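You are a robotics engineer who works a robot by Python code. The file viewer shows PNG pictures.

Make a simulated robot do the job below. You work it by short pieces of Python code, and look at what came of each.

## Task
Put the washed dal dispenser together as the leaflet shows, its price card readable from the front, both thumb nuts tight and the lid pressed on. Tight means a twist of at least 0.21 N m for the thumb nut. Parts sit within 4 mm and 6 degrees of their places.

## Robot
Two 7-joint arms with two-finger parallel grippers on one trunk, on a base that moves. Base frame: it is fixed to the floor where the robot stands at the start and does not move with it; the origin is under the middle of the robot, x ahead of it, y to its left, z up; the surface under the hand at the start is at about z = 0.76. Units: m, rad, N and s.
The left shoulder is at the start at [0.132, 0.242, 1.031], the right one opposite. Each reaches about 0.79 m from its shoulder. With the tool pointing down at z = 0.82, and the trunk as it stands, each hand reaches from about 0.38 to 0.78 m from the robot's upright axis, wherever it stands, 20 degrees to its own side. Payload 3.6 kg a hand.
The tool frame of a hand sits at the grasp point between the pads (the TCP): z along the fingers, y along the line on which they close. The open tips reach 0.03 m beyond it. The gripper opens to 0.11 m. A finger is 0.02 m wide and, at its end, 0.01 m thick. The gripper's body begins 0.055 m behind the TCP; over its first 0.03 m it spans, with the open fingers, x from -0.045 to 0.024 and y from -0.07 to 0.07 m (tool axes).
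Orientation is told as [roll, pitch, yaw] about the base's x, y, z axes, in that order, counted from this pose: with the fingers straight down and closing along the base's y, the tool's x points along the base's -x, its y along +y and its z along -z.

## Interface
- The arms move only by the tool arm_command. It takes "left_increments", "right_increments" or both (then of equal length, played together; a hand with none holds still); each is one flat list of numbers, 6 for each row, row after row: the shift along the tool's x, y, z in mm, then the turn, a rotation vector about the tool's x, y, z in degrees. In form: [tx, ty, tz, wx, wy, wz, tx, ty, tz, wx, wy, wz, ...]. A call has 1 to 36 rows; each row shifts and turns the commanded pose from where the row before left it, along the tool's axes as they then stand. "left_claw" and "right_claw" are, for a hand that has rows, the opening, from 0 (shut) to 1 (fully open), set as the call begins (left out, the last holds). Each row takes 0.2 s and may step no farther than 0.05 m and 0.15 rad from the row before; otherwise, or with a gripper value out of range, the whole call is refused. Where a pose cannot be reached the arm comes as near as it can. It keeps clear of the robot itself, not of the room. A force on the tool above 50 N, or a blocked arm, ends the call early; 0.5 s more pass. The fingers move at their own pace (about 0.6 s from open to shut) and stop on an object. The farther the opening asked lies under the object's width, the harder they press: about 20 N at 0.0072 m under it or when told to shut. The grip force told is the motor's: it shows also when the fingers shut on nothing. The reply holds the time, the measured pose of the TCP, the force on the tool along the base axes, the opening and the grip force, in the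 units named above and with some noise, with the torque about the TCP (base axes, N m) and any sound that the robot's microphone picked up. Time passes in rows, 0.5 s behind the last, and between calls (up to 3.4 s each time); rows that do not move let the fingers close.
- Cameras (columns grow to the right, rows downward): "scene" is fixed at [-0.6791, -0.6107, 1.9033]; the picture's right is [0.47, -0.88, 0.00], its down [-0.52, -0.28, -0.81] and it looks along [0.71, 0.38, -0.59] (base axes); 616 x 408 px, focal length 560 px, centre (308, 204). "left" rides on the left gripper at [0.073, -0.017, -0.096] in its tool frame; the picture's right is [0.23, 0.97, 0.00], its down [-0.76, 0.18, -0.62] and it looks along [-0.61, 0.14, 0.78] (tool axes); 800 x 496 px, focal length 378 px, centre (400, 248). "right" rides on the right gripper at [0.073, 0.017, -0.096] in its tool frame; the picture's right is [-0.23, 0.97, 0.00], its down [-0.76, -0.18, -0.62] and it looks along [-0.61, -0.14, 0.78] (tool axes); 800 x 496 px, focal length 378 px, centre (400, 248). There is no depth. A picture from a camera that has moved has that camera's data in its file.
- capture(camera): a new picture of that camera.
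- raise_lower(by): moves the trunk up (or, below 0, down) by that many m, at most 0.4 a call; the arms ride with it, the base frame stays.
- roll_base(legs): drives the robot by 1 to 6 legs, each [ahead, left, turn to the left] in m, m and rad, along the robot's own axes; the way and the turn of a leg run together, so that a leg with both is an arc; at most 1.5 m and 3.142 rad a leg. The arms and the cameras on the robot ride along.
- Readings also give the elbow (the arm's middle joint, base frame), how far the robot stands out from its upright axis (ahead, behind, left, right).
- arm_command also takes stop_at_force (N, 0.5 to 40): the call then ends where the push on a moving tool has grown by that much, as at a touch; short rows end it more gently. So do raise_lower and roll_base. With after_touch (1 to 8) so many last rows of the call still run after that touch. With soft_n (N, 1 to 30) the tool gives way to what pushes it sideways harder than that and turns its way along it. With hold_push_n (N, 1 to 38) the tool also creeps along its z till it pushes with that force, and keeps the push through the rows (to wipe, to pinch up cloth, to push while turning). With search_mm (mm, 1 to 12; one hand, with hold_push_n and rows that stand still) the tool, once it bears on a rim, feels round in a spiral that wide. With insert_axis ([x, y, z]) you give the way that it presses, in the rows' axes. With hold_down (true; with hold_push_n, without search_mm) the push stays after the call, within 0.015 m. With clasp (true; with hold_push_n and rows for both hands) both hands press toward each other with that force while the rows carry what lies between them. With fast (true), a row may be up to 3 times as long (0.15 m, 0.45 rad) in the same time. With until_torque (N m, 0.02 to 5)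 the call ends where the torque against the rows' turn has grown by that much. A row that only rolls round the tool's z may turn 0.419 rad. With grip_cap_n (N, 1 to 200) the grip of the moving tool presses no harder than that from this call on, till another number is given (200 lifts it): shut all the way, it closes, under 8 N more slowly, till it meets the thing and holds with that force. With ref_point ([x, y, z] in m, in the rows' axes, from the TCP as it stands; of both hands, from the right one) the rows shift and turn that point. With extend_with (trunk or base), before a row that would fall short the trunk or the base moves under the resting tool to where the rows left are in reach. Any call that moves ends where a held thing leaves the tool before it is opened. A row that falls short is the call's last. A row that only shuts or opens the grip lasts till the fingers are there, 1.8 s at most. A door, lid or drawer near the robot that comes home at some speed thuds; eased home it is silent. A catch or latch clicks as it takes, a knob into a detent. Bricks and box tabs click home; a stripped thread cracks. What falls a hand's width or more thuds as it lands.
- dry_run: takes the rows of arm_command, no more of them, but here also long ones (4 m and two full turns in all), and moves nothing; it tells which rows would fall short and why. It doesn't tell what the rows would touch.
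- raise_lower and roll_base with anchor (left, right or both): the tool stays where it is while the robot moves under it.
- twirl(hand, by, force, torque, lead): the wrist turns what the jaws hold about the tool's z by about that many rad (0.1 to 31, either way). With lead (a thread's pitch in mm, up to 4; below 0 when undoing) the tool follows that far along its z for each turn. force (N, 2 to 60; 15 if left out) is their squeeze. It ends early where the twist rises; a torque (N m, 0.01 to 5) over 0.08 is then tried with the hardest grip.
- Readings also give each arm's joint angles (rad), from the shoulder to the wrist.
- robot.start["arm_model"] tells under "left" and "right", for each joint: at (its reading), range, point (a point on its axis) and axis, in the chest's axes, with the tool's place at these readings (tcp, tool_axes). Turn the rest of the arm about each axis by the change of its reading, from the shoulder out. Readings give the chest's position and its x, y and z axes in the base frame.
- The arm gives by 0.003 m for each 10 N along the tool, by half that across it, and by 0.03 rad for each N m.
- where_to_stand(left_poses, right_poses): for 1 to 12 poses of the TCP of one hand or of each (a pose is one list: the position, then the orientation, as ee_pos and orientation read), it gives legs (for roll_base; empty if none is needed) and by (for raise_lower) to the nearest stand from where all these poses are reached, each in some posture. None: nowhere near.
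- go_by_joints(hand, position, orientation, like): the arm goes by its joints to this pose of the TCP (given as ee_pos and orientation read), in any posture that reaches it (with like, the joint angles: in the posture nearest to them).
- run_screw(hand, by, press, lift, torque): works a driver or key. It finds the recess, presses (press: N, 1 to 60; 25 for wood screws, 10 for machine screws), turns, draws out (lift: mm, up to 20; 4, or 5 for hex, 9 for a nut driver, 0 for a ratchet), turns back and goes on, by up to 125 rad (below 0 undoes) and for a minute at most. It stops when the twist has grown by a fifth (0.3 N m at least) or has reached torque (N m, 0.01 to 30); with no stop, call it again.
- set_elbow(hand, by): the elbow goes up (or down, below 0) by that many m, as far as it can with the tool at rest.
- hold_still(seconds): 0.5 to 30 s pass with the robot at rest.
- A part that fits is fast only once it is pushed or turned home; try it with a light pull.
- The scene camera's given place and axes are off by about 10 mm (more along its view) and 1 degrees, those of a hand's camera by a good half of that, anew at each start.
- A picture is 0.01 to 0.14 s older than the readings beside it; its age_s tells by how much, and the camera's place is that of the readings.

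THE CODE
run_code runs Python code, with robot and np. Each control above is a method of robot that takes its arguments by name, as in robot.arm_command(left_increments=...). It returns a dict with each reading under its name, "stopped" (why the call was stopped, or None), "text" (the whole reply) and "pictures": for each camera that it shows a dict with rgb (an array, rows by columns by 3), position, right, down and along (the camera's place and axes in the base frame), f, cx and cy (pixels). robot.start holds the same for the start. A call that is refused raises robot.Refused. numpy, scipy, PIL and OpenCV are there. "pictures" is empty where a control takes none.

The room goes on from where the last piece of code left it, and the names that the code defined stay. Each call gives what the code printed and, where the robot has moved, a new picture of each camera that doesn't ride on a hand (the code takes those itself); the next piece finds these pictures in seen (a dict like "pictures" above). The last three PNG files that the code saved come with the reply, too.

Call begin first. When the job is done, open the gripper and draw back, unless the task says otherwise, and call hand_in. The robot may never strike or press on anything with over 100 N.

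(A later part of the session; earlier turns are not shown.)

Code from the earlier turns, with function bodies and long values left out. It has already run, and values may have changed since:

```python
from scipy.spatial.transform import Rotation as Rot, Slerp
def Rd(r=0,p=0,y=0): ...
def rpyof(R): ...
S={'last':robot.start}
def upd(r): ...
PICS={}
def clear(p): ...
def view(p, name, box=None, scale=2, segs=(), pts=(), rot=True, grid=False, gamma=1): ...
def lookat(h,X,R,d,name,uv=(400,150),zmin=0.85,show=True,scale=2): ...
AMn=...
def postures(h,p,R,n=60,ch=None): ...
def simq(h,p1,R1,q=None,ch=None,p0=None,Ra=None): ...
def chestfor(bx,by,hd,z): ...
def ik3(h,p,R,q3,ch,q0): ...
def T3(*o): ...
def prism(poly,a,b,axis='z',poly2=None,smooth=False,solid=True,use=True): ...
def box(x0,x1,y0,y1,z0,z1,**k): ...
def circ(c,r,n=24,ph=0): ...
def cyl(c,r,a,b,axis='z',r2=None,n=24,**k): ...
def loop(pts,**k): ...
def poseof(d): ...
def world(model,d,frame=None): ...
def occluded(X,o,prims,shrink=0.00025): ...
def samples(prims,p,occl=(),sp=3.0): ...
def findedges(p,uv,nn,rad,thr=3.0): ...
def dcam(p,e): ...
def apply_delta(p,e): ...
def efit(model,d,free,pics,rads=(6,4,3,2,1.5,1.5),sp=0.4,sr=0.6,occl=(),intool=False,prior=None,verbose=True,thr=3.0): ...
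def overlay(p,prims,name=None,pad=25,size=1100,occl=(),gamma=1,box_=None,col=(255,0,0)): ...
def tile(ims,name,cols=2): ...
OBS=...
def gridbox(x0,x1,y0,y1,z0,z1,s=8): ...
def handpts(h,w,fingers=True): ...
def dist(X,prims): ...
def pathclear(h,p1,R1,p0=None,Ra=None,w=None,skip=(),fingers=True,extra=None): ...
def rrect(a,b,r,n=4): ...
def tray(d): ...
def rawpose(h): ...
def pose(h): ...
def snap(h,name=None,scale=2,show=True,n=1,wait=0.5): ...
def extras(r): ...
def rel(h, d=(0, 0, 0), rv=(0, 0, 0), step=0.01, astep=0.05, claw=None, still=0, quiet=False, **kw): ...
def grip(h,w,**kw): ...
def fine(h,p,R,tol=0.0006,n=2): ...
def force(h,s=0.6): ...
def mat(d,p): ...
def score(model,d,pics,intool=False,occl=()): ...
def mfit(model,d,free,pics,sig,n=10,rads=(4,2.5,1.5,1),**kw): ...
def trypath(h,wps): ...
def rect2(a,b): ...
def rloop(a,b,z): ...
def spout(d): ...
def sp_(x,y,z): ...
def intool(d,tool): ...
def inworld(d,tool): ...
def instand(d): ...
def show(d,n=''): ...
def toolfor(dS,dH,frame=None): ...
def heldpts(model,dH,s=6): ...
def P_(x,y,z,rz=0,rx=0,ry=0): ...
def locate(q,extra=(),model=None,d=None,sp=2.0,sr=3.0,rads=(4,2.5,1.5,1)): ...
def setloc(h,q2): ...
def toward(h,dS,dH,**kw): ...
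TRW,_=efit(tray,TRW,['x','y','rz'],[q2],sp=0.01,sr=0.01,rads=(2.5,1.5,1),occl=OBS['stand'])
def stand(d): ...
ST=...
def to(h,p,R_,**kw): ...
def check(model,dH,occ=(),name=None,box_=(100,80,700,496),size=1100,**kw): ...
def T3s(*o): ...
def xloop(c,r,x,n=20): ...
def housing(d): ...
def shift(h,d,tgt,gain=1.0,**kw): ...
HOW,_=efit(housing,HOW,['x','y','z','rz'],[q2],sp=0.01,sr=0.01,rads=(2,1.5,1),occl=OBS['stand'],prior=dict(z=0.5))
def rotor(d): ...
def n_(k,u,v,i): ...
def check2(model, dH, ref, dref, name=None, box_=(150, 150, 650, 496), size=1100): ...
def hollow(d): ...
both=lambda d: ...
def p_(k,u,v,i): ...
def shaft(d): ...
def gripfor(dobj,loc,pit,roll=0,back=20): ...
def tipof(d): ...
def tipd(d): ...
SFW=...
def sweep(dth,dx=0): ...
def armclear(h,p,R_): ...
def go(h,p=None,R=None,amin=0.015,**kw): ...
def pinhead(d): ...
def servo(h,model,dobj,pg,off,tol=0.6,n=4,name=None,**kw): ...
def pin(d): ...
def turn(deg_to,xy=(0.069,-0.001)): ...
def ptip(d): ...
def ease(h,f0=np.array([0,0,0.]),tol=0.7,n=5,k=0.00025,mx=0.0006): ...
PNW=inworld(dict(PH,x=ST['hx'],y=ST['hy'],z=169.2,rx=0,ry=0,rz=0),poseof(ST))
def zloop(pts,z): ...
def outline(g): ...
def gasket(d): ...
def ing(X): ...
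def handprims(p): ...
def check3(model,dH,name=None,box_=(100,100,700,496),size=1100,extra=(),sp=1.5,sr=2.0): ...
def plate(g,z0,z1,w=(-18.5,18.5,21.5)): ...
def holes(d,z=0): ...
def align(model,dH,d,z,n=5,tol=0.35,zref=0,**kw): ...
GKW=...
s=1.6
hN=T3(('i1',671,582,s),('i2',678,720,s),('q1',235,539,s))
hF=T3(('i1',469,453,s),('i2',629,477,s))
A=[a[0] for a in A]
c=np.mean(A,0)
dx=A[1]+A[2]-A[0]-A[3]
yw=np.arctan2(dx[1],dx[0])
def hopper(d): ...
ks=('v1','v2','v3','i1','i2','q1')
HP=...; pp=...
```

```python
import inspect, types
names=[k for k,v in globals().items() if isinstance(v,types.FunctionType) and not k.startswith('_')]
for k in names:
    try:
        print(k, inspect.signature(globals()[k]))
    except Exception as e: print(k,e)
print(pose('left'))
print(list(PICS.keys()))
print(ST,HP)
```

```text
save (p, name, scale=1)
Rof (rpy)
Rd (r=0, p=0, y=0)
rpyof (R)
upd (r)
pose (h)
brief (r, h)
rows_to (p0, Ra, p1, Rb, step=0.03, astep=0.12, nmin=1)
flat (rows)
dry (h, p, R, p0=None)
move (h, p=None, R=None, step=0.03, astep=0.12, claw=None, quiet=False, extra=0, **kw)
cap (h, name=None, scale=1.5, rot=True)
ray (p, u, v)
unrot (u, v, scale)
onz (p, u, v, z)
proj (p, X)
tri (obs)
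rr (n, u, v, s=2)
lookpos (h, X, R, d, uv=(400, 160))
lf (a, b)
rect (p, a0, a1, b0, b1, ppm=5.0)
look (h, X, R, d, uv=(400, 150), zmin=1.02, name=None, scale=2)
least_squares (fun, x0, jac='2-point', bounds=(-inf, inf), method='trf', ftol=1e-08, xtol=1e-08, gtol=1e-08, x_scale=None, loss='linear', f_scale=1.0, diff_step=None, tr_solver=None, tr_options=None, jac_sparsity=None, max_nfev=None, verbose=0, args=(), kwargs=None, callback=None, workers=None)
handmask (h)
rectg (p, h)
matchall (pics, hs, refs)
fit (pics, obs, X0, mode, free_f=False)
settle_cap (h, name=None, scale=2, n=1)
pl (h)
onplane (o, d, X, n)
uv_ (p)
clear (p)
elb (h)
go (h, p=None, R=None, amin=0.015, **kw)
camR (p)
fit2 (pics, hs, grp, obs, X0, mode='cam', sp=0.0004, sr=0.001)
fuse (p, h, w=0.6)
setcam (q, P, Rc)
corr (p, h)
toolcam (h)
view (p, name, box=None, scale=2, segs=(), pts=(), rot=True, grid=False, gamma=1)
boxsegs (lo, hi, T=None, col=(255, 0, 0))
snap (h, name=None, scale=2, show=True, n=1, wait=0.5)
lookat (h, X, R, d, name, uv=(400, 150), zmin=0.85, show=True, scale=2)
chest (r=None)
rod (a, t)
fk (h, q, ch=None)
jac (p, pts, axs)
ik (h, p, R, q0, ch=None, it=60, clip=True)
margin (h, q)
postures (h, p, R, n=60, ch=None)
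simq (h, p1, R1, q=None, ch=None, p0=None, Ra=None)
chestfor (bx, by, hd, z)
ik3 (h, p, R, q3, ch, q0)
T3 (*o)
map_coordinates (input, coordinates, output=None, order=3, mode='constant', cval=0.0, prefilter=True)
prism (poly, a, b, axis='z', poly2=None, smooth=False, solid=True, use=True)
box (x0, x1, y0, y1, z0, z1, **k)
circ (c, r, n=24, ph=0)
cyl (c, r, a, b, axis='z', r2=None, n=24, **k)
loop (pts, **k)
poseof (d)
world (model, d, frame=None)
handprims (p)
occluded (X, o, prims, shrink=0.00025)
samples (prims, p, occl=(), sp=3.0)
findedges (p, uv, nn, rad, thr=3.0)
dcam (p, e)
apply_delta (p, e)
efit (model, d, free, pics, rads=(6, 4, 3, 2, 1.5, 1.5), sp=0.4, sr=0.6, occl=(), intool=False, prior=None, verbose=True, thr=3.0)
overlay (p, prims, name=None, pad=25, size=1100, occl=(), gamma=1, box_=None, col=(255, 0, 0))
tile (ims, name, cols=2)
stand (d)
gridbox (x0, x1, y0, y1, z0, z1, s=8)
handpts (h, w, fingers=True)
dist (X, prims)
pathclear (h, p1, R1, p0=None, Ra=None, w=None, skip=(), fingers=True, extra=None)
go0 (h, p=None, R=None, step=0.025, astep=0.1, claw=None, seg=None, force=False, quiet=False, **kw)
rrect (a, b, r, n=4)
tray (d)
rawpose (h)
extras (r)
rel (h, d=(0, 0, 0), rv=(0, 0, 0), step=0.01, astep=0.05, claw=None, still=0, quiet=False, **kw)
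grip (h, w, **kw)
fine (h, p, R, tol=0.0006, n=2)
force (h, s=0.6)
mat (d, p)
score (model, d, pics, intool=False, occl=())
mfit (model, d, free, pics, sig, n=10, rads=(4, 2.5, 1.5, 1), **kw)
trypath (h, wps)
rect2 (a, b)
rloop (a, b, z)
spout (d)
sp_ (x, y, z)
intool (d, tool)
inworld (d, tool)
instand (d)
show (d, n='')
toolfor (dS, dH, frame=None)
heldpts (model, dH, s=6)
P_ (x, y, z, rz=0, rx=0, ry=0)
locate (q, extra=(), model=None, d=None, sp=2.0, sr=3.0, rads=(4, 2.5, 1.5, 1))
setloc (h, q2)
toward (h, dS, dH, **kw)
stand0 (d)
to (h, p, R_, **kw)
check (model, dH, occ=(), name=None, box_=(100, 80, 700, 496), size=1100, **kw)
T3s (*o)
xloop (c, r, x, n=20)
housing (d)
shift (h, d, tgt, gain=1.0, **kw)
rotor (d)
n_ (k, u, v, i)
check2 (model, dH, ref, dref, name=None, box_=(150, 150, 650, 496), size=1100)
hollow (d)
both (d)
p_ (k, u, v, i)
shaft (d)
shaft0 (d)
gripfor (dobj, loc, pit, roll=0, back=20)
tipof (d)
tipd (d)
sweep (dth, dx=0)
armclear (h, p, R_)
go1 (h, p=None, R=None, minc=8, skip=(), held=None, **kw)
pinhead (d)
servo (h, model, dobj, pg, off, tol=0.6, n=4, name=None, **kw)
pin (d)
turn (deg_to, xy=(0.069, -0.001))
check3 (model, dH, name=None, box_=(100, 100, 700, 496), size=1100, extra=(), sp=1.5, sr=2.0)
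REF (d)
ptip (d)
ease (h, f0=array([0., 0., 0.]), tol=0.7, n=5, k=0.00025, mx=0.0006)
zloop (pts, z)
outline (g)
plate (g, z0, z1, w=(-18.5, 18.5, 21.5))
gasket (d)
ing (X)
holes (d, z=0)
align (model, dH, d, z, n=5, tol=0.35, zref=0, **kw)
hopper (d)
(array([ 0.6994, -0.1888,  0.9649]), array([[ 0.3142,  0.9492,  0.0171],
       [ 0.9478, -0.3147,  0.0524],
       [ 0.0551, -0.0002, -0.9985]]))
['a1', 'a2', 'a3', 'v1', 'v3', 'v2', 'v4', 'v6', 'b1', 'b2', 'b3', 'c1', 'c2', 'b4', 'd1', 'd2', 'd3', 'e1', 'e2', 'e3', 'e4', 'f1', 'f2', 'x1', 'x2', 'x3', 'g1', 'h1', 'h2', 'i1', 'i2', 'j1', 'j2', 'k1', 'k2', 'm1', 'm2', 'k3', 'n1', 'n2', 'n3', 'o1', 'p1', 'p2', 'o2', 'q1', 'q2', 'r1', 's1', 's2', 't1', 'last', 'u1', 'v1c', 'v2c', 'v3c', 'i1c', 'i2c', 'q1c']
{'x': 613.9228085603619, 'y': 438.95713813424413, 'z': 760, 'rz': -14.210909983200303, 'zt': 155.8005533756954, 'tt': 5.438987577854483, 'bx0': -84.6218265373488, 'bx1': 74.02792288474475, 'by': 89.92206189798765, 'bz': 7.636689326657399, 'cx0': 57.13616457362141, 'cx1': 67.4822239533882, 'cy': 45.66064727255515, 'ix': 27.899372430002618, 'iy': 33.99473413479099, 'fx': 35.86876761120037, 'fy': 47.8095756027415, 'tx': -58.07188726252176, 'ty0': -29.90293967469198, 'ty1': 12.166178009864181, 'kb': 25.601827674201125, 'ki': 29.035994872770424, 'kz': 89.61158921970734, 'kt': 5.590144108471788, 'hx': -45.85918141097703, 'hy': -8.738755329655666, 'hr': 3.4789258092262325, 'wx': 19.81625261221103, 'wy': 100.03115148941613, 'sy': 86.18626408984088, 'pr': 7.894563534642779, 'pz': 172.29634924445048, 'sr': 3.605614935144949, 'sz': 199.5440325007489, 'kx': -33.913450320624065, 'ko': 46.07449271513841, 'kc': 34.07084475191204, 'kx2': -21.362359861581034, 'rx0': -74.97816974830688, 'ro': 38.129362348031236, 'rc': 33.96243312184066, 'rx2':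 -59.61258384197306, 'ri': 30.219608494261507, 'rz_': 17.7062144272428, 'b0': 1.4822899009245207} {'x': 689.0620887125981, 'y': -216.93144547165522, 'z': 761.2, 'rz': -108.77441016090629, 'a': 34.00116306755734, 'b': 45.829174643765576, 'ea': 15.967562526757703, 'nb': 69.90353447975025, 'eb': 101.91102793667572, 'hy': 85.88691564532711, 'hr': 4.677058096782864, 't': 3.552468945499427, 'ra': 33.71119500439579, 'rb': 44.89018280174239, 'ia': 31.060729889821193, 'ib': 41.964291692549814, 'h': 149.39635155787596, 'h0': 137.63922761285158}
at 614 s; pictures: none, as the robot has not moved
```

```python
ims=[overlay(PICS[k],world(hopper,HP),None,size=640) for k in ['v1c','v2c','v3c','i1c','i2c','q1c']]
tile(ims,'hp_all',cols=3)
```

```text
at 614 s; pictures: hp_all.png
```

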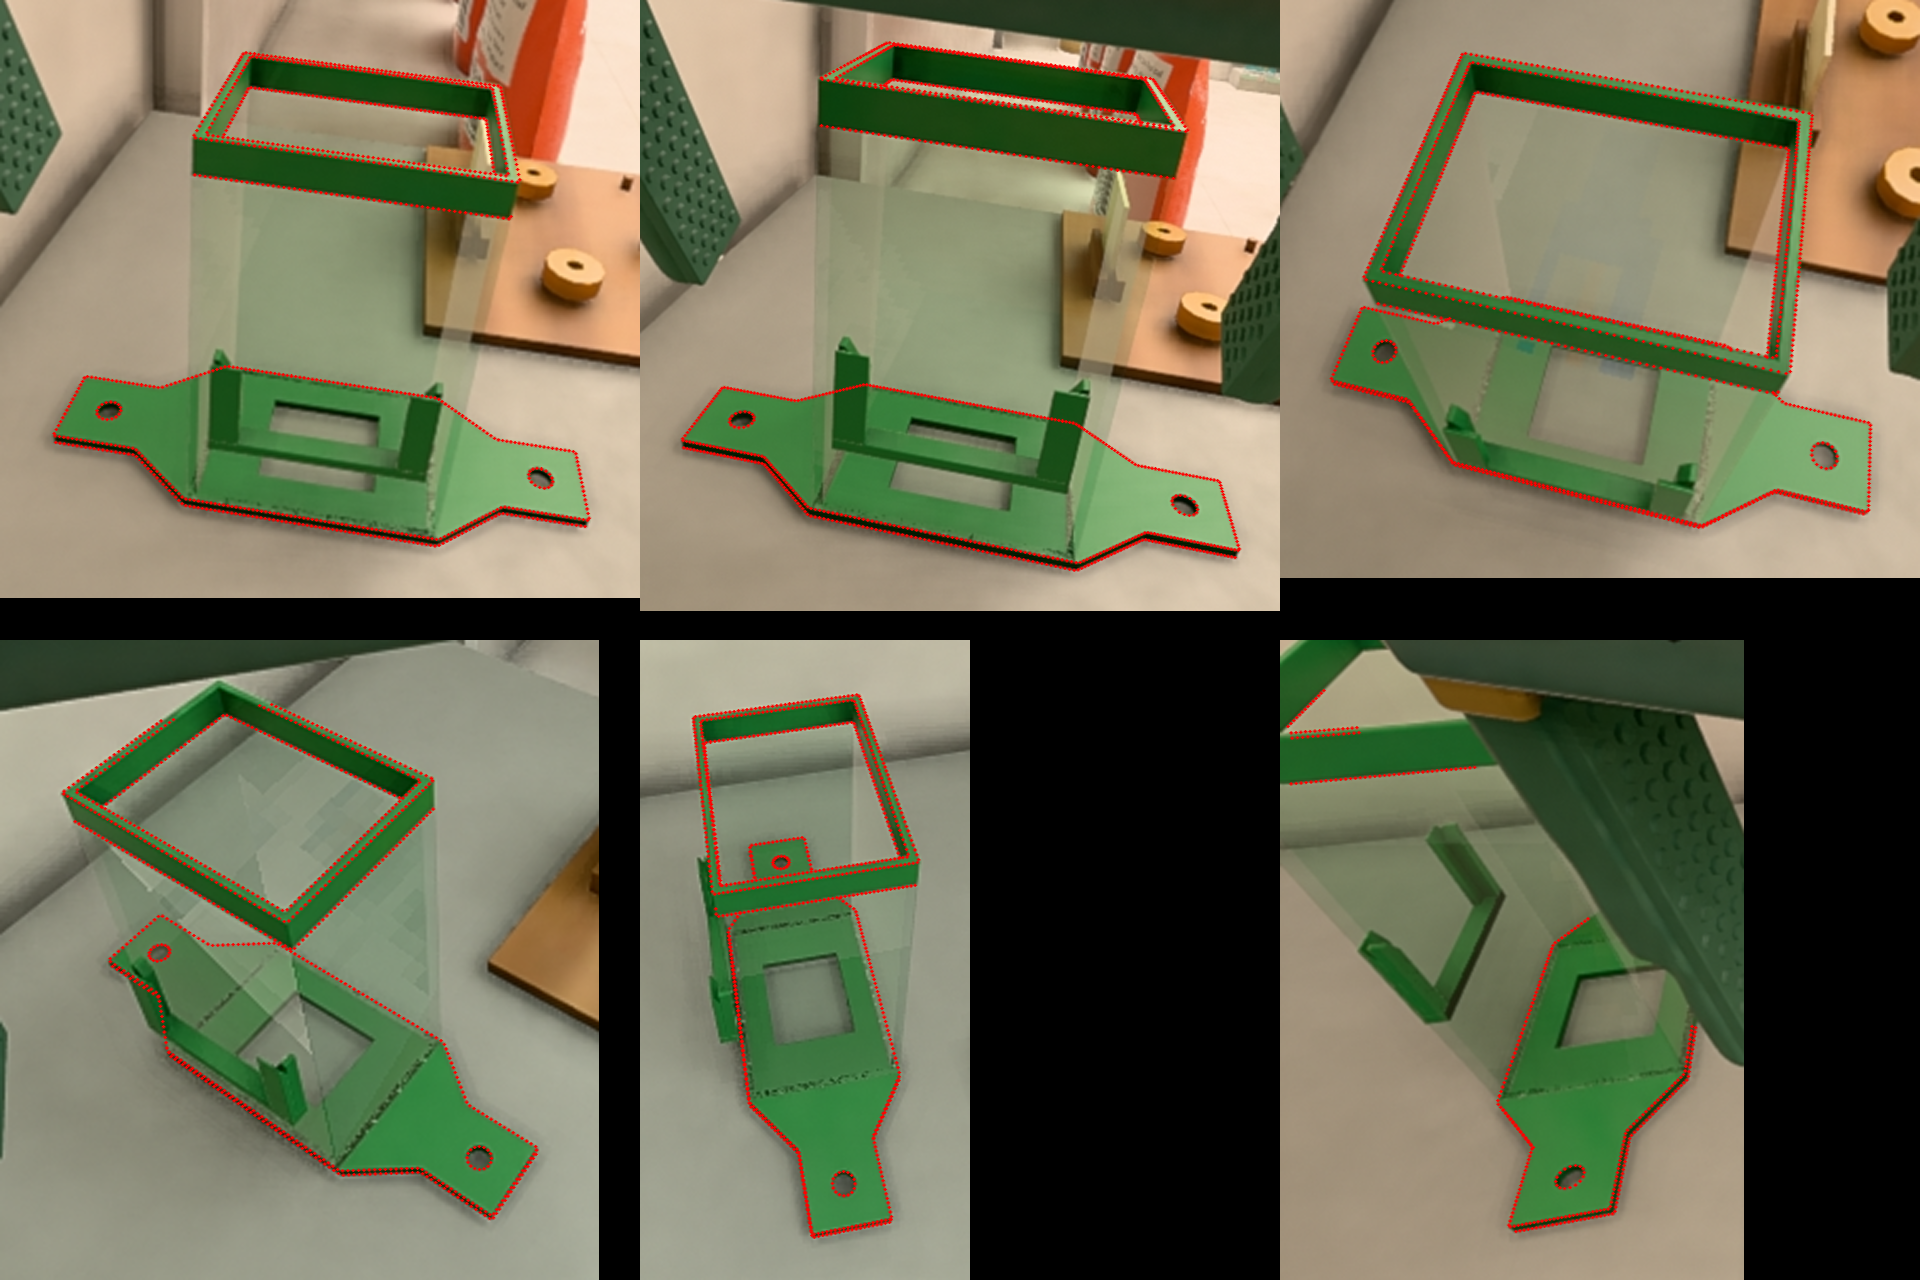

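```python
Rg=Rd(0,0,HP['rz'])
pg=mat(HP,(0,0,141.0))
print(pg, pathclear('left',pg+[0,0,0.06],Rg))
go('left',pg+[0,0,0.055],Rg,claw=1.0)
q2,e=servo('left',hopper,HP,pg,np.array([0,0,0.055]),name='hp_servo')
print(np.degrees(rpyof(q2['tool'][1])) if False else rpyof(q2['tool'][1]))
view(q2,'hp_full',scale=1.5)
```

```text
[ 0.6891 -0.2169  0.9022] {'stand': (400.7, [97.0, -39.0, -78.0]), 'table': (172.2, [-10.0, 55.0, 30.0]), 'leaflet': (225.7, [97.0, 5.0, -78.0]), 'hopper': (21.0, [-10.0, 55.0, 30.0]), 'tray': (495.8, [97.0, -39.0, -78.0]), 'spout': (387.8, [97.0, -39.0, -125.0]), 'housing': (458.6, [97.0, -39.0, -78.0]), 'rotor': (381.9, [97.0, -39.0, -78.0]), 'cradle': (246.5, [24.0, -29.0, -55.0]), 'shaftcradle': (287.0, [97.0, 5.0, -78.0]), 'shaft': (269.0, [40.0, -70.0, -85.0]), 'shelves': (76.1, [-10.0, 71.0, -55.0]), 'board': (128.9, [-10.0, 65.0, 14.0]), 'pin': (476.0, [97.0, -39.0, -125.0]), 'tube': (182.7, [-10.0, -71.0, -25.0]), 'gasket': (398.3, [97.0, -39.0, -78.0]), 'lid': (159.6, [10.0, -55.0, 30.0])}
left t 614.6 pos [0.6886, -0.2161, 0.9556] rpy [   0.2    0.2 -109. ] F [-0.2, 0.3, 0.0] T [0.0, -0.01, -0.01] w 0.11 gf 0.0 stopped: None
   elbow [0.5561 0.0433 1.1708] 0.356 q [1.655, 0.33, -1.609, 0.915, 2.117, -1.798, -0.14]
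locate: shift [-0.2  0.3 -0.3] turn [-0.01 -0.04  0.01] score 0.64
  err [ 1.12  0.83 -0.18]
locate: shift [-0.6  1.1 -0.1] turn [-0.01  0.01  0.03] score 0.63
  err [ 0.37 -0.21  0.34]
[ 0.0051  0.0022 -1.9031]
at 616 s; pictures: scene, hp_servo.png, hp_full.png
```

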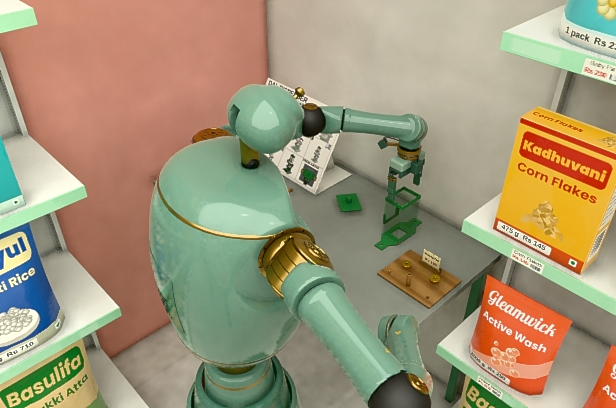

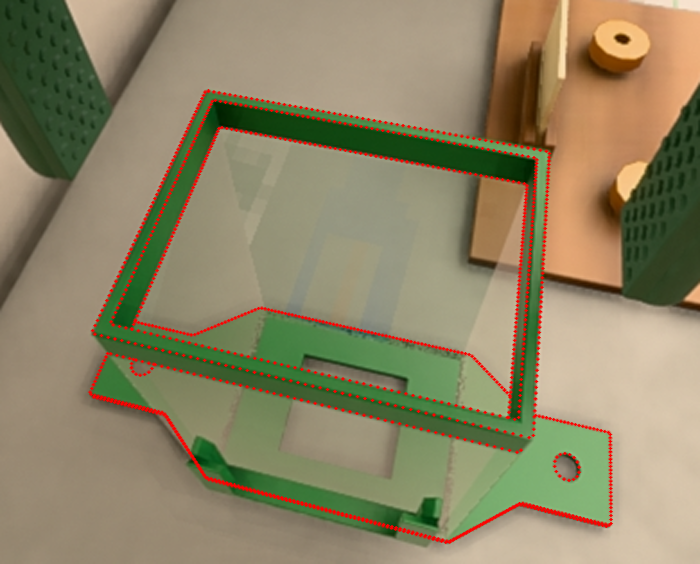

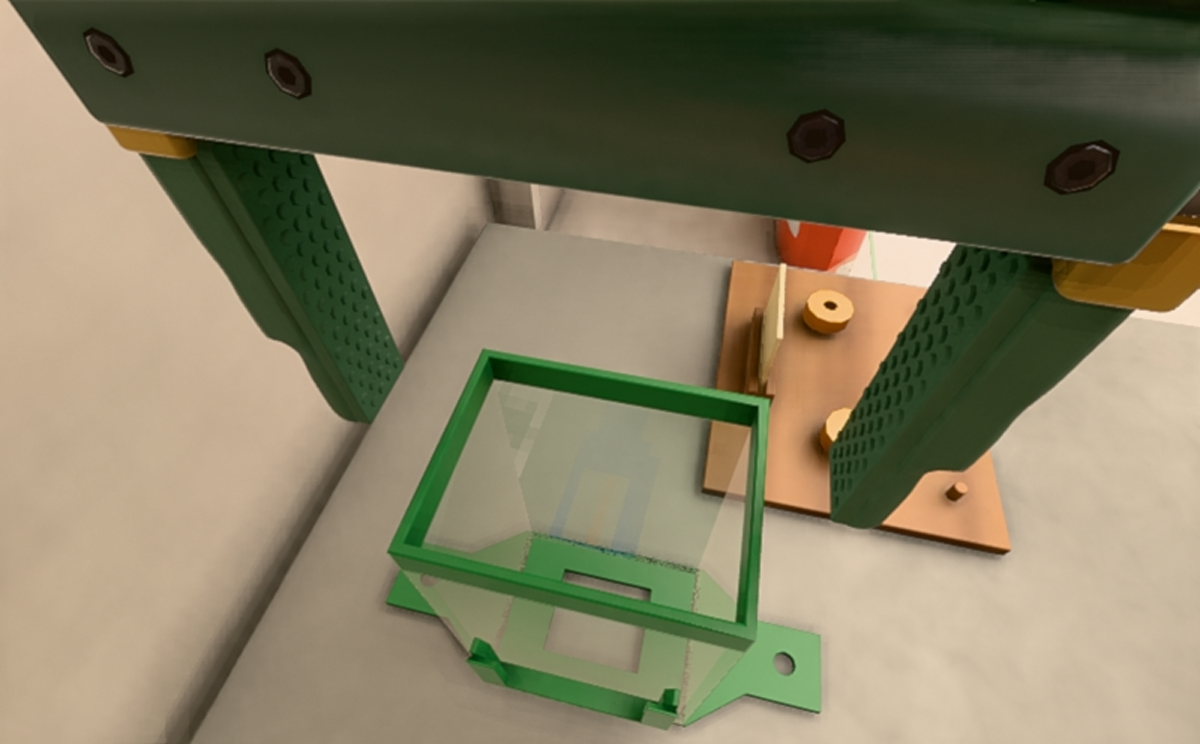

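```python
r=to('left',pg,Rg,step=0.005,stop_at_force=3,still=1)
assert not r['stopped']
q2,e=servo('left',hopper,HP,pg,np.zeros(3),name='hp_servo')
print(np.degrees(rpyof(q2['tool'][1])))
view(q2,'hp_full',scale=1.5)
```

```text
left t 618.6 pos [0.6897, -0.2176, 0.9023] rpy [  -0.2    0.  -108.5] F [-0.1, 0.5, 0.7] T [0.02, 0.01, 0.02] w 0.11 gf 0.1 stopped: None
locate: shift [-0.4  0.8  0.1] turn [-0.07 -0.03  0.04] score 0.57
  err [-0.15  0.05  0.67]
[  -0.1599   -0.1685 -108.5709]
at 619 s; pictures: scene, hp_servo.png, hp_full.png
```

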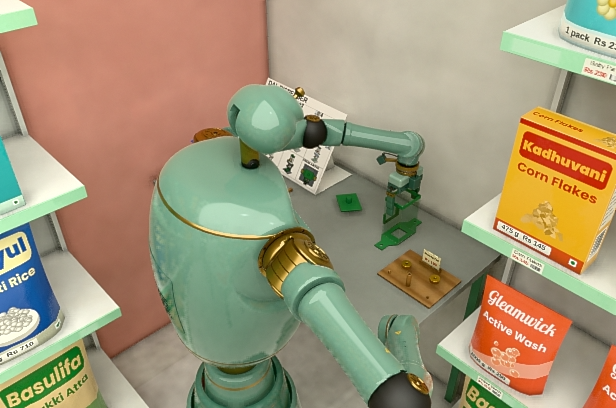

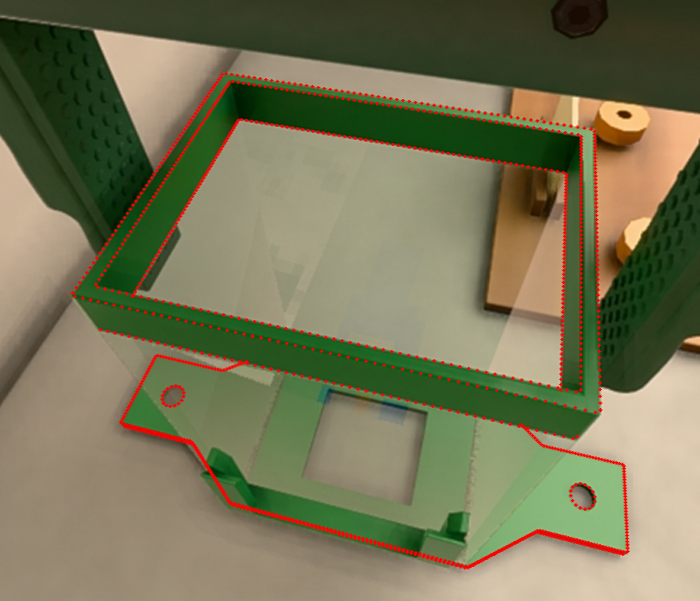

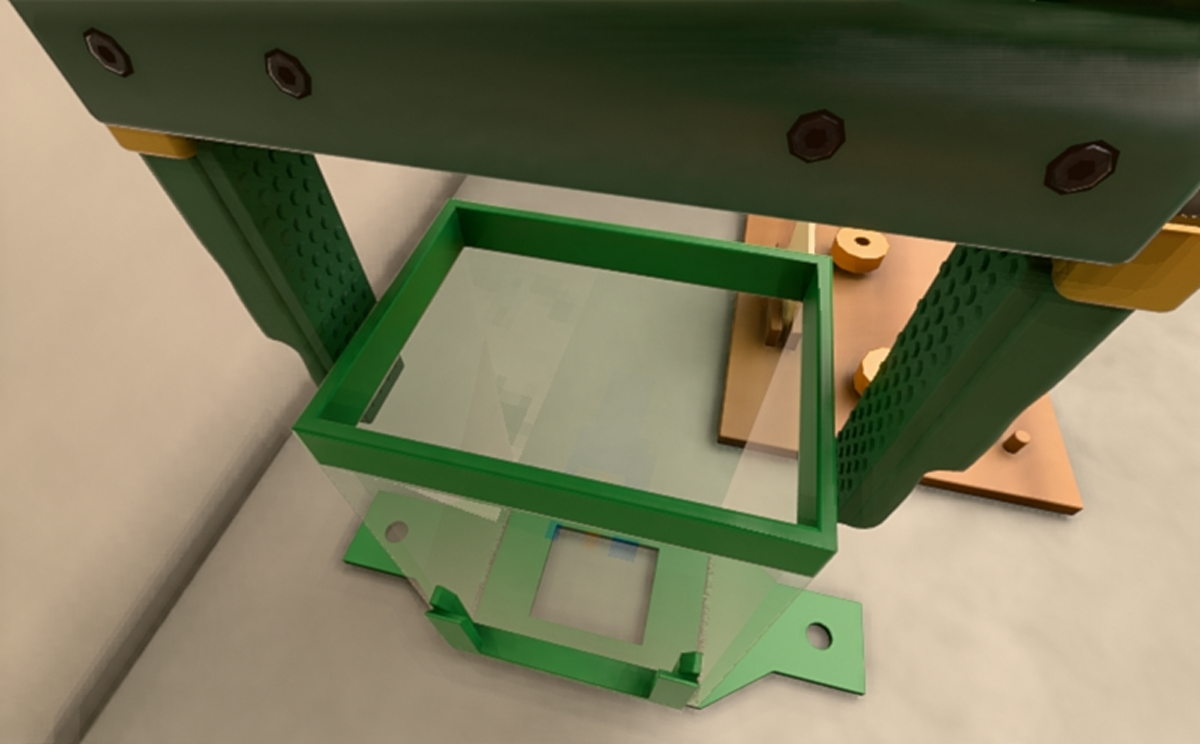

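```python
grip('left',0.094,quiet=True)
grip('left',0.081)
rel('left',(0,0,0.012),step=0.003,stop_at_force=8,still=1)
rel('left',(0,0,0.03),step=0.008,still=1)
q=snap('left',n=3)
HH=intool(HP,q2['tool'])
HH,_=mfit(hopper,HH,['x','y','z','rx','ry','rz'],[q],dict(x=1,y=1,z=1,rz=0.5,ry=0.5,rx=0.5),n=6,intool=True)
overlay(q,world(hopper,HH,q['tool']),'hp_held',size=1000,pad=40)
show(inworld(HH,q['tool']),'world')
```

```text
left t 621.1 pos [0.6908, -0.216, 0.9013] rpy [  -0.3    0.  -108.6] F [0.1, -0.9, -0.4] T [-0.01, 0.01, 0.01] w 0.0899 gf 17.5 stopped: None
left t 622.5 pos [0.6889, -0.2161, 0.9149] rpy [  -0.2    0.  -108.6] F [-0.1, -0.7, -2.5] T [0.02, 0.01, 0.0] w 0.0899 gf 17.5 stopped: None
left t 623.9 pos [0.6894, -0.2171, 0.9427] rpy [  -0.3    0.  -108.5] F [-0.7, -0.8, -1.8] T [0.0, 0.01, -0.01] w 0.0899 gf 17.8 stopped: None
score 0.58 x=0.18 y=0.21 z=140.35 rx=-179.78 ry=-0.14 rz=-179.81
world x=688.65 y=-218.05 z=802.61 rx=-0.08 ry=-0.01 rz=-108.70
at 624 s; pictures: scene, hp_held.png
```

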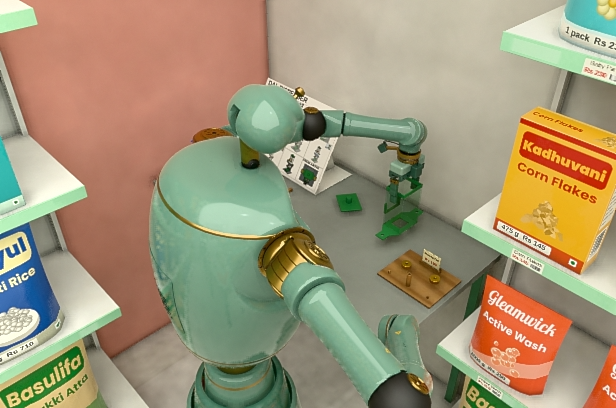

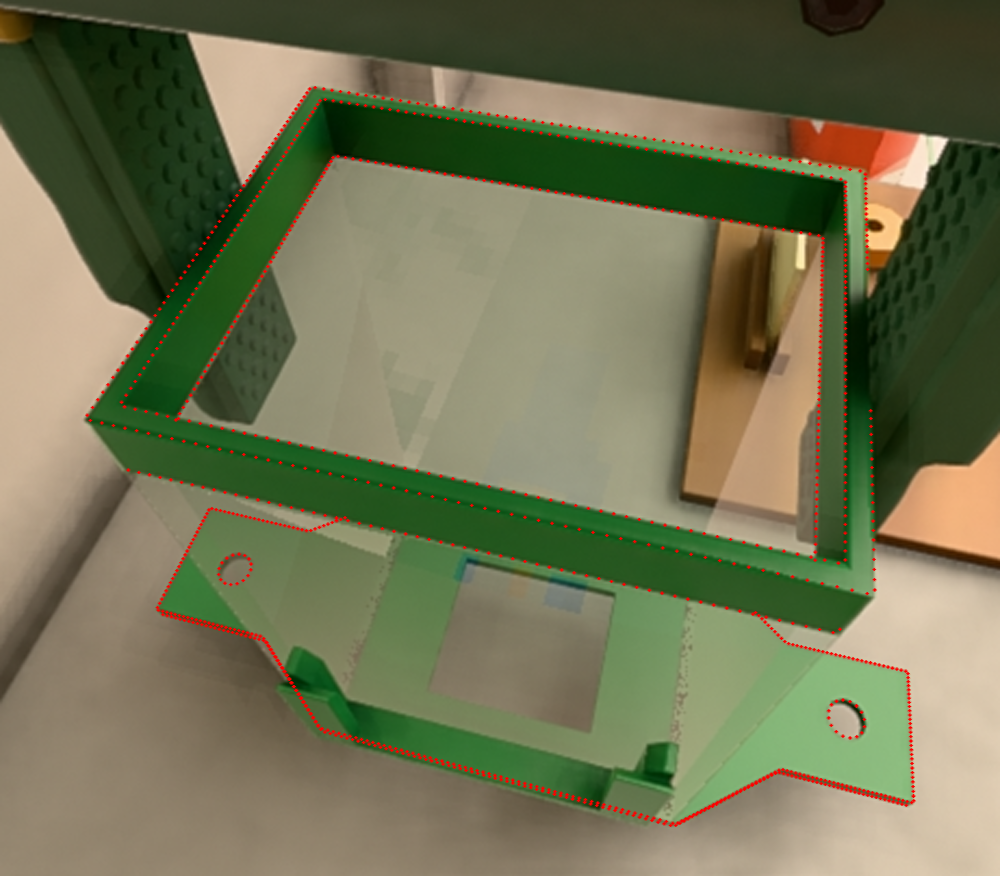

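```python
del OBS['hopper']
hp=heldpts(hopper,HH,s=8)
a,b=pose('left')
go('left',a+[0,0,0.06],b,held=hp)
print(S['last']['robot x, y, heading'], [ (k,v) for k,v in S['last'].items() if 'chest' in k])
r=upd(robot.raise_lower(by=0.065));extras(r);print(r['stopped'],pose('left')[0],pose('right')[0],[ (k,v) for k,v in S['last'].items() if 'chest' in k])
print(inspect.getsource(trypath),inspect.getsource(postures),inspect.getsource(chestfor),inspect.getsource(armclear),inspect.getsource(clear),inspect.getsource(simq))
```

```text
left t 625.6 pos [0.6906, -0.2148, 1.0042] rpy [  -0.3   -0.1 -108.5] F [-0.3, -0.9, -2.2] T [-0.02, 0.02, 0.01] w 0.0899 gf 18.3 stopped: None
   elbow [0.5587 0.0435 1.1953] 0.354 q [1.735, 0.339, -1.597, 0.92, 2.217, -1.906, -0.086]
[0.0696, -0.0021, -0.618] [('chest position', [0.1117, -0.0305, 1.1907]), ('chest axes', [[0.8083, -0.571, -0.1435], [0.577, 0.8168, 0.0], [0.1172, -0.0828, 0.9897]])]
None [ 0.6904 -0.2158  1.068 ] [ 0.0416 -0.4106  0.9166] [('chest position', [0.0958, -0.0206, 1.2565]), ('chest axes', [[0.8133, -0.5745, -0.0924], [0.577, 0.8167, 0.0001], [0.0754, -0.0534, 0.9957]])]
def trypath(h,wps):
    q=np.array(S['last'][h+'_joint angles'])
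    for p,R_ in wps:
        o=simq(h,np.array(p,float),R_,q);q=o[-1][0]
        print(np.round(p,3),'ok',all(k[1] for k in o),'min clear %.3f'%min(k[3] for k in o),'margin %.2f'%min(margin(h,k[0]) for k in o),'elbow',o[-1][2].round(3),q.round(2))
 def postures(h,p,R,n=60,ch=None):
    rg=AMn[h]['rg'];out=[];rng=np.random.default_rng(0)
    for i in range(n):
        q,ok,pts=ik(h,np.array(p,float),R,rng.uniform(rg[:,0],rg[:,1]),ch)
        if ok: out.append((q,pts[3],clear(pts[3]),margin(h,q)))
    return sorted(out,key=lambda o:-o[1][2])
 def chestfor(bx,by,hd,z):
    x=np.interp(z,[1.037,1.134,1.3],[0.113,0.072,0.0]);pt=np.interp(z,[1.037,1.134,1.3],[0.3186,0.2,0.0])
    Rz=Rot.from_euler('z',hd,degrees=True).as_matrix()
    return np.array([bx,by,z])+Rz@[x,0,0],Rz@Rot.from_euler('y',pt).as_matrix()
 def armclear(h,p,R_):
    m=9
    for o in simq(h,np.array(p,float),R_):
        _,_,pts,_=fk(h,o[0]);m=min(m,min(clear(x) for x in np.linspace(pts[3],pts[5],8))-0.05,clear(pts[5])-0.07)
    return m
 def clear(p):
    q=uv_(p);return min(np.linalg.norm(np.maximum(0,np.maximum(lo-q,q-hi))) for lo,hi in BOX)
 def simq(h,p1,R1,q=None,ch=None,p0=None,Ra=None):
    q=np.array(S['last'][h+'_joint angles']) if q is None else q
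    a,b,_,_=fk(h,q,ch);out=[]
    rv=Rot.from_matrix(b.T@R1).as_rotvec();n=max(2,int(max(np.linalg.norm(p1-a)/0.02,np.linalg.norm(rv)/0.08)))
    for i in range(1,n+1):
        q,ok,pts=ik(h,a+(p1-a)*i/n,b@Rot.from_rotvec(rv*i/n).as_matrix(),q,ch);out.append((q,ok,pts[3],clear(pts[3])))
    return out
at 627 s; pictures: scene
```

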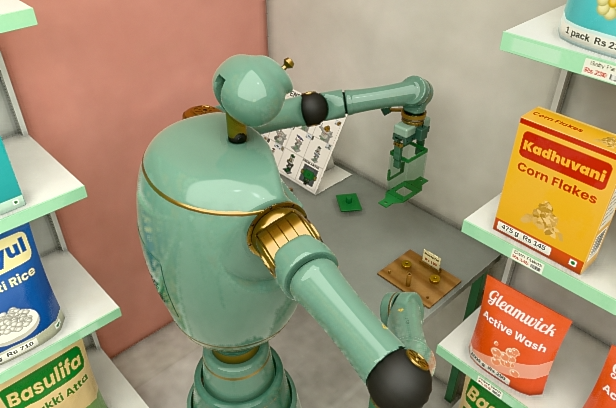

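```python
print(AMn['left']['rg'])
def eq(p,R_,hd):
    b=S['last']['robot x, y, heading'];o=np.array([b[0],b[1],0]);Rz=Rot.from_euler('z',b[2]-np.radians(hd)).as_matrix()
    return o+Rz@(np.array(p)-o),Rz@R_
pT,RT=toolfor(P_(0,0,215),HH);print(pT,np.degrees(rpyof(RT)))
pA,RA=toolfor(P_(-60,-170,225),HH)
print(eq(pT,RT,-8)[0],eq(pA,RA,-8)[0])
a,b=pose('left')
trypath('left',[(eq(pA,RA,-8)[0]*[1,1,0]+[0,0,a[2]],eq(pA,RA,-8)[1]),eq(pA,RA,-8),eq(pT,RT,-8),eq(*toolfor(P_(0,0,177),HH),-8)])
```

```text
[[-1.1519  2.9671]
 [-0.4014  2.5656]
 [-2.5656  2.5656]
 [ 0.0349  2.5133]
 [-2.8623  2.8623]
 [-2.8623  2.8623]
 [-3.002   3.002 ]]
[0.6138 0.4393 1.1154] [ -0.2174  -0.1398 -14.0175]
[0.756  0.1392 1.1154] [0.5982 0.052  1.1254]
[0.598 0.052 1.068] ok True min clear 0.363 margin 0.48 elbow [0.517 0.33  1.234] [ 1.43  1.25 -1.29  2.04  2.21 -2.03  1.34]
[0.598 0.052 1.125] ok True min clear 0.364 margin 0.43 elbow [0.521 0.325 1.254] [ 1.59  1.24 -1.28  2.02  2.43 -2.22  1.46]
[0.756 0.139 1.115] ok True min clear 0.362 margin 0.44 elbow [0.529 0.309 1.243] [ 1.51  1.18 -1.18  1.33  2.27 -2.26  0.83]
[0.756 0.139 1.077] ok True min clear 0.376 margin 0.65 elbow [0.527 0.313 1.23 ] [ 1.4   1.19 -1.16  1.35  2.17 -2.12  0.75]
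at 627 s; pictures: none, as the robot has not moved
```

```python
p1,R1=eq(pA,RA,-8)
a,b=pose('left')
go('left',a+[-0.04,0.05,0.02],b,held=hp,quiet=True)
go('left',p1,R1,held=hp,astep=0.08)
turn(-8)
show(instand(inworld(HH,pose('left'))),'in stand')
q=snap('left','w1',scale=1.5,n=2)
```

```text
left t 631.8 pos [0.5993, 0.0508, 1.1261] rpy [ -0.3  -0.3 -41.8] F [-0.5, 1.0, -1.9] T [0.0, 0.02, -0.02] w 0.0899 gf 17.9 stopped: None
   elbow [0.5214 0.3269 1.2666] 0.365 q [1.703, 1.241, -1.419, 2.012, 2.412, -2.149, 1.412]
{'left': (np.float64(0.221), np.float64(0.25), np.float64(0.131)), 'right': (np.float64(0.154), np.float64(0.117), np.float64(0.114))}
[0.0661, 0.0019, -0.125] None [0.5131 0.2933 1.1266] (array([0.3142, 0.498 , 1.2661]), np.float64(0.24693160885073892)) (array([ 0.0737, -0.5602,  1.2386]), np.float64(0.2973544780931705))
in stand x=-61.31 y=-166.72 z=226.25 rx=-0.18 ry=-0.20 rz=0.32
at 634 s; pictures: scene, w1.png
```

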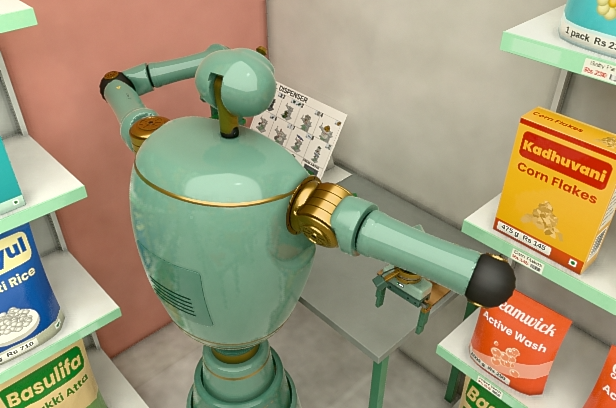

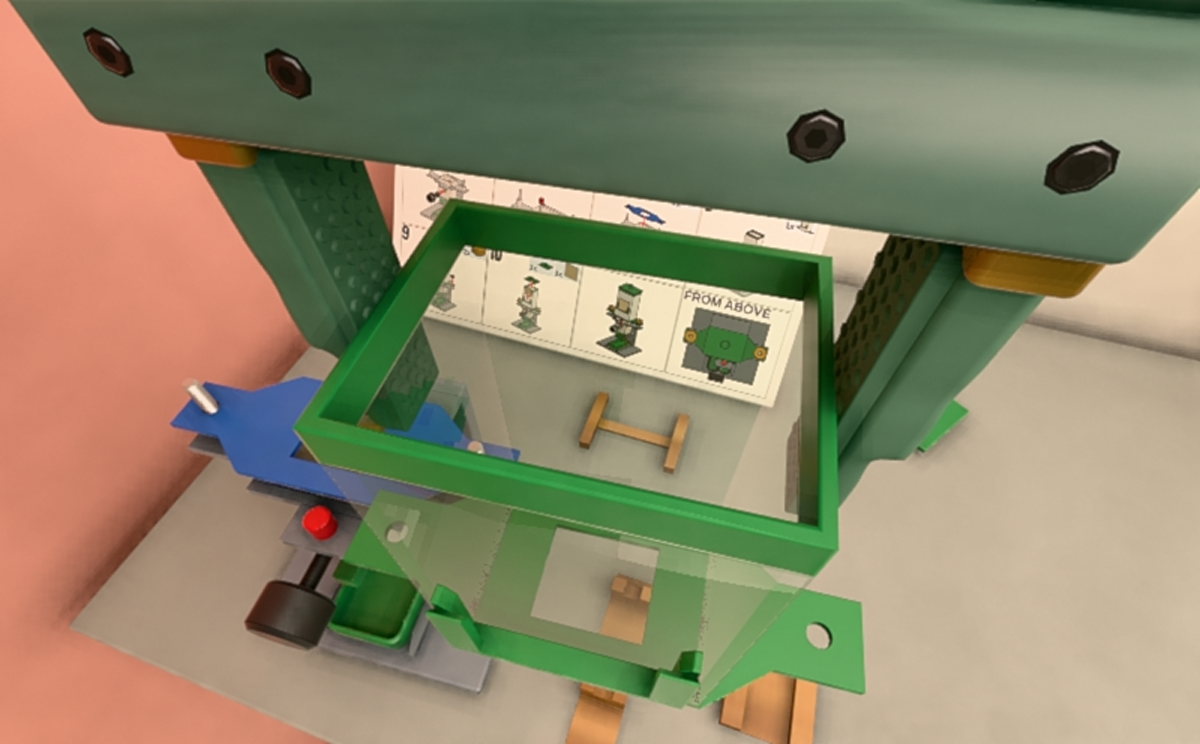

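```python
def inst(model,dW): return [dict(p_,V=p_['V']*1000) for p_ in world(model,instand(dW))]
REF=lambda d:stand(ST)+inst(housing,HOW)+inst(gasket,GKW)+inst(pin,PNW)+inst(tray,TRW)+inst(shaft,SFW)
def check3(model,dH,name=None,box_=(100,100,700,496),size=1100,extra=(),sp=1.5,sr=2.0):
    q=snap('left',n=3);held=world(model,dH,q['tool'])
    q2=locate(q,held+OBS['spout']+list(extra),model=REF,d=ST,sp=sp,sr=sr)
    d=instand(inworld(dH,q2['tool']));show(d,'seen');setloc('left',q2);PICS['last']=q2
    if name: overlay(q2,world(REF,ST)+world(model,dH,q2['tool']),name,size=size,box_=box_,occl=list(extra)+OBS['spout'])
    return d,q2
d,q2=check3(hopper,HH,'c0',box_=(50,200,450,496),size=1000,sp=3,sr=1)
go('left',*toolfor(P_(0,0,222),HH),held=hp)
d,q2=check3(hopper,HH,'c1',box_=(200,280,620,496),size=1500,sp=2,sr=1)
print(holes(d))
```

```text
locate: shift [-0.4 -0.5  1.8] turn [0.01 0.06 0.01] score 0.42
seen x=-61.17 y=-167.54 z=226.75 rx=-0.10 ry=-0.10 rz=0.25
left t 636.5 pos [0.6138, 0.4394, 1.121] rpy [ -0.3  -0.3 -13.8] F [-0.1, -0.8, -1.6] T [0.01, -0.01, -0.03] w 0.0899 gf 17.7 stopped: None
   elbow [0.3324 0.4912 1.2565] 0.255 q [1.62, 1.173, -1.323, 1.328, 2.286, -2.201, 0.81]
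locate: shift [-0.4  0.1  1.1] turn [0.01 0.02 0.01] score 0.43
seen x=-0.34 y=0.00 z=221.12 rx=-0.09 ry=-0.18 rz=0.21
[array([ -0.6473,  -0.2985, 220.9914]), array([ -0.0268,   0.3016, 221.2523])]
at 637 s; pictures: scene, c0.png, c1.png
```

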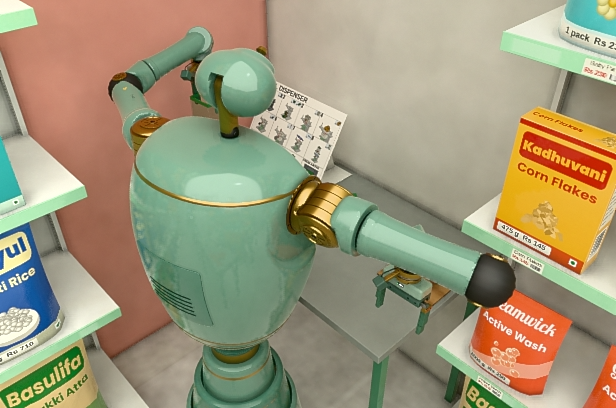

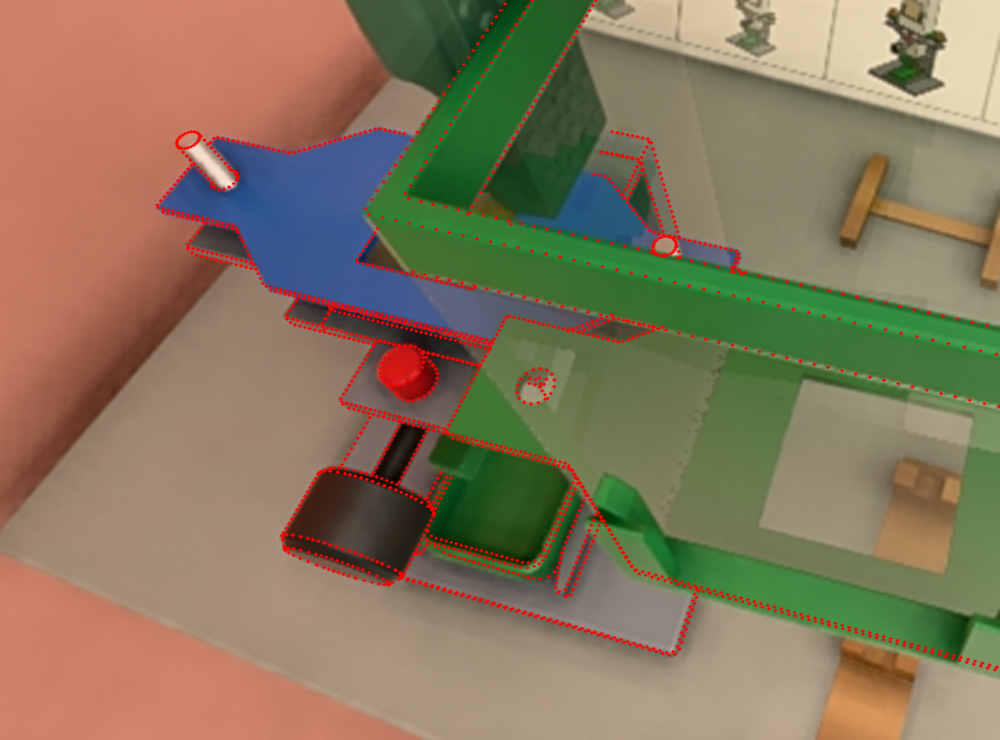

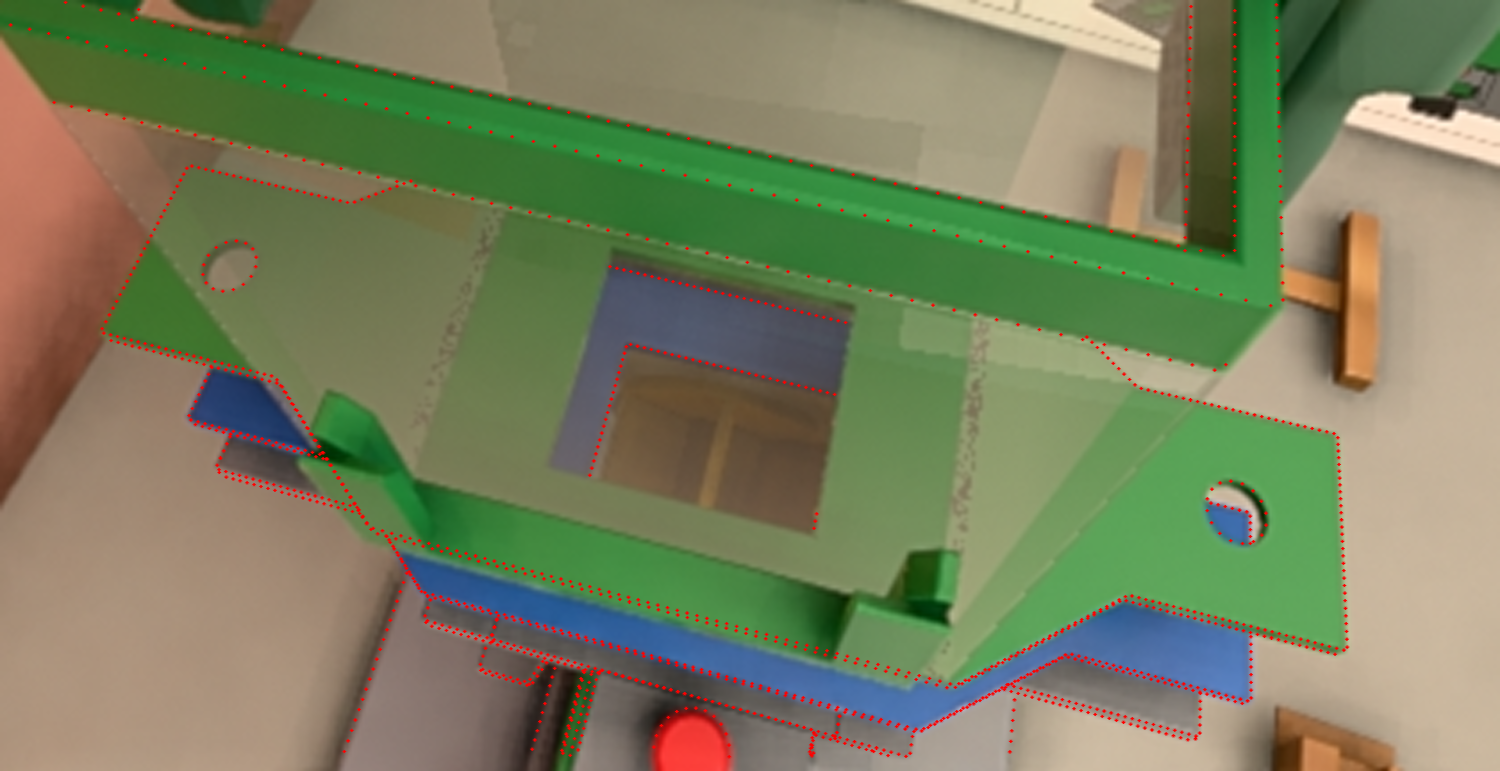

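```python
r=shift('left',d,(0,0,203),gain=0.8,stop_at_force=3);assert not r['stopped']
kw=dict(name='c1',box_=(200,280,620,496),size=1500,sp=2,sr=1)
d,q2=check3(hopper,HH,**kw);print(holes(d))
d=align(hopper,HH,d,202,**kw)
print(force('left'))
```

```text
locate: shift [0.5 0.3 0.7] turn [0.02 0.03 0.02] score 0.41
seen x=-0.34 y=1.42 z=203.86 rx=-0.11 ry=-0.17 rz=0.25
[array([ -0.7157,   1.1191, 203.695 ]), array([  0.0386,   1.7197, 204.0172])]
locate: shift [ 0.1 -0.4  1.3] turn [-0.01  0.01  0.03] score 0.43
seen x=-1.52 y=0.19 z=201.98 rx=-0.03 ry=-0.14 rz=-0.25
   holes [array([ -1.15,  -0.11, 201.93]), array([ -1.9 ,   0.49, 202.02])]
locate: shift [ 0.5 -0.6  1.9] turn [ 0.01 -0.02 -0.01] score 0.40
seen x=0.33 y=-0.41 z=202.46 rx=-0.07 ry=0.03 rz=-0.15
   holes [array([  0.56,  -0.71, 202.36]), array([  0.1 ,  -0.11, 202.56])]
locate: shift [ 0.4 -0.8  1.8] turn [ 0.01 -0.02 -0.01] score 0.42
seen x=0.35 y=-0.51 z=202.34 rx=-0.00 ry=-0.02 rz=-0.17
   holes [array([  0.6 ,  -0.81, 202.33]), array([  0.09,  -0.21, 202.34])]
locate: shift [-0.8  0.4  0.8] turn [0.02 0.01 0.02] score 0.38
seen x=-0.02 y=-0.13 z=201.50 rx=-0.00 ry=0.03 rz=0.31
   holes [array([ -0.49,  -0.43, 201.49]), array([  0.44,   0.17, 201.51])]
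locate: shift [-0.9  0.3  0.9] turn [0.01 0.01 0.03] score 0.38
seen x=-0.04 y=-0.10 z=201.51 rx=0.03 ry=0.02 rz=0.34
   holes [array([ -0.54,  -0.4 , 201.56]), array([  0.46,   0.2 , 201.46])]
[ 0.13  0.25 -1.9 ]
at 645 s; pictures: scene, c1.png
```

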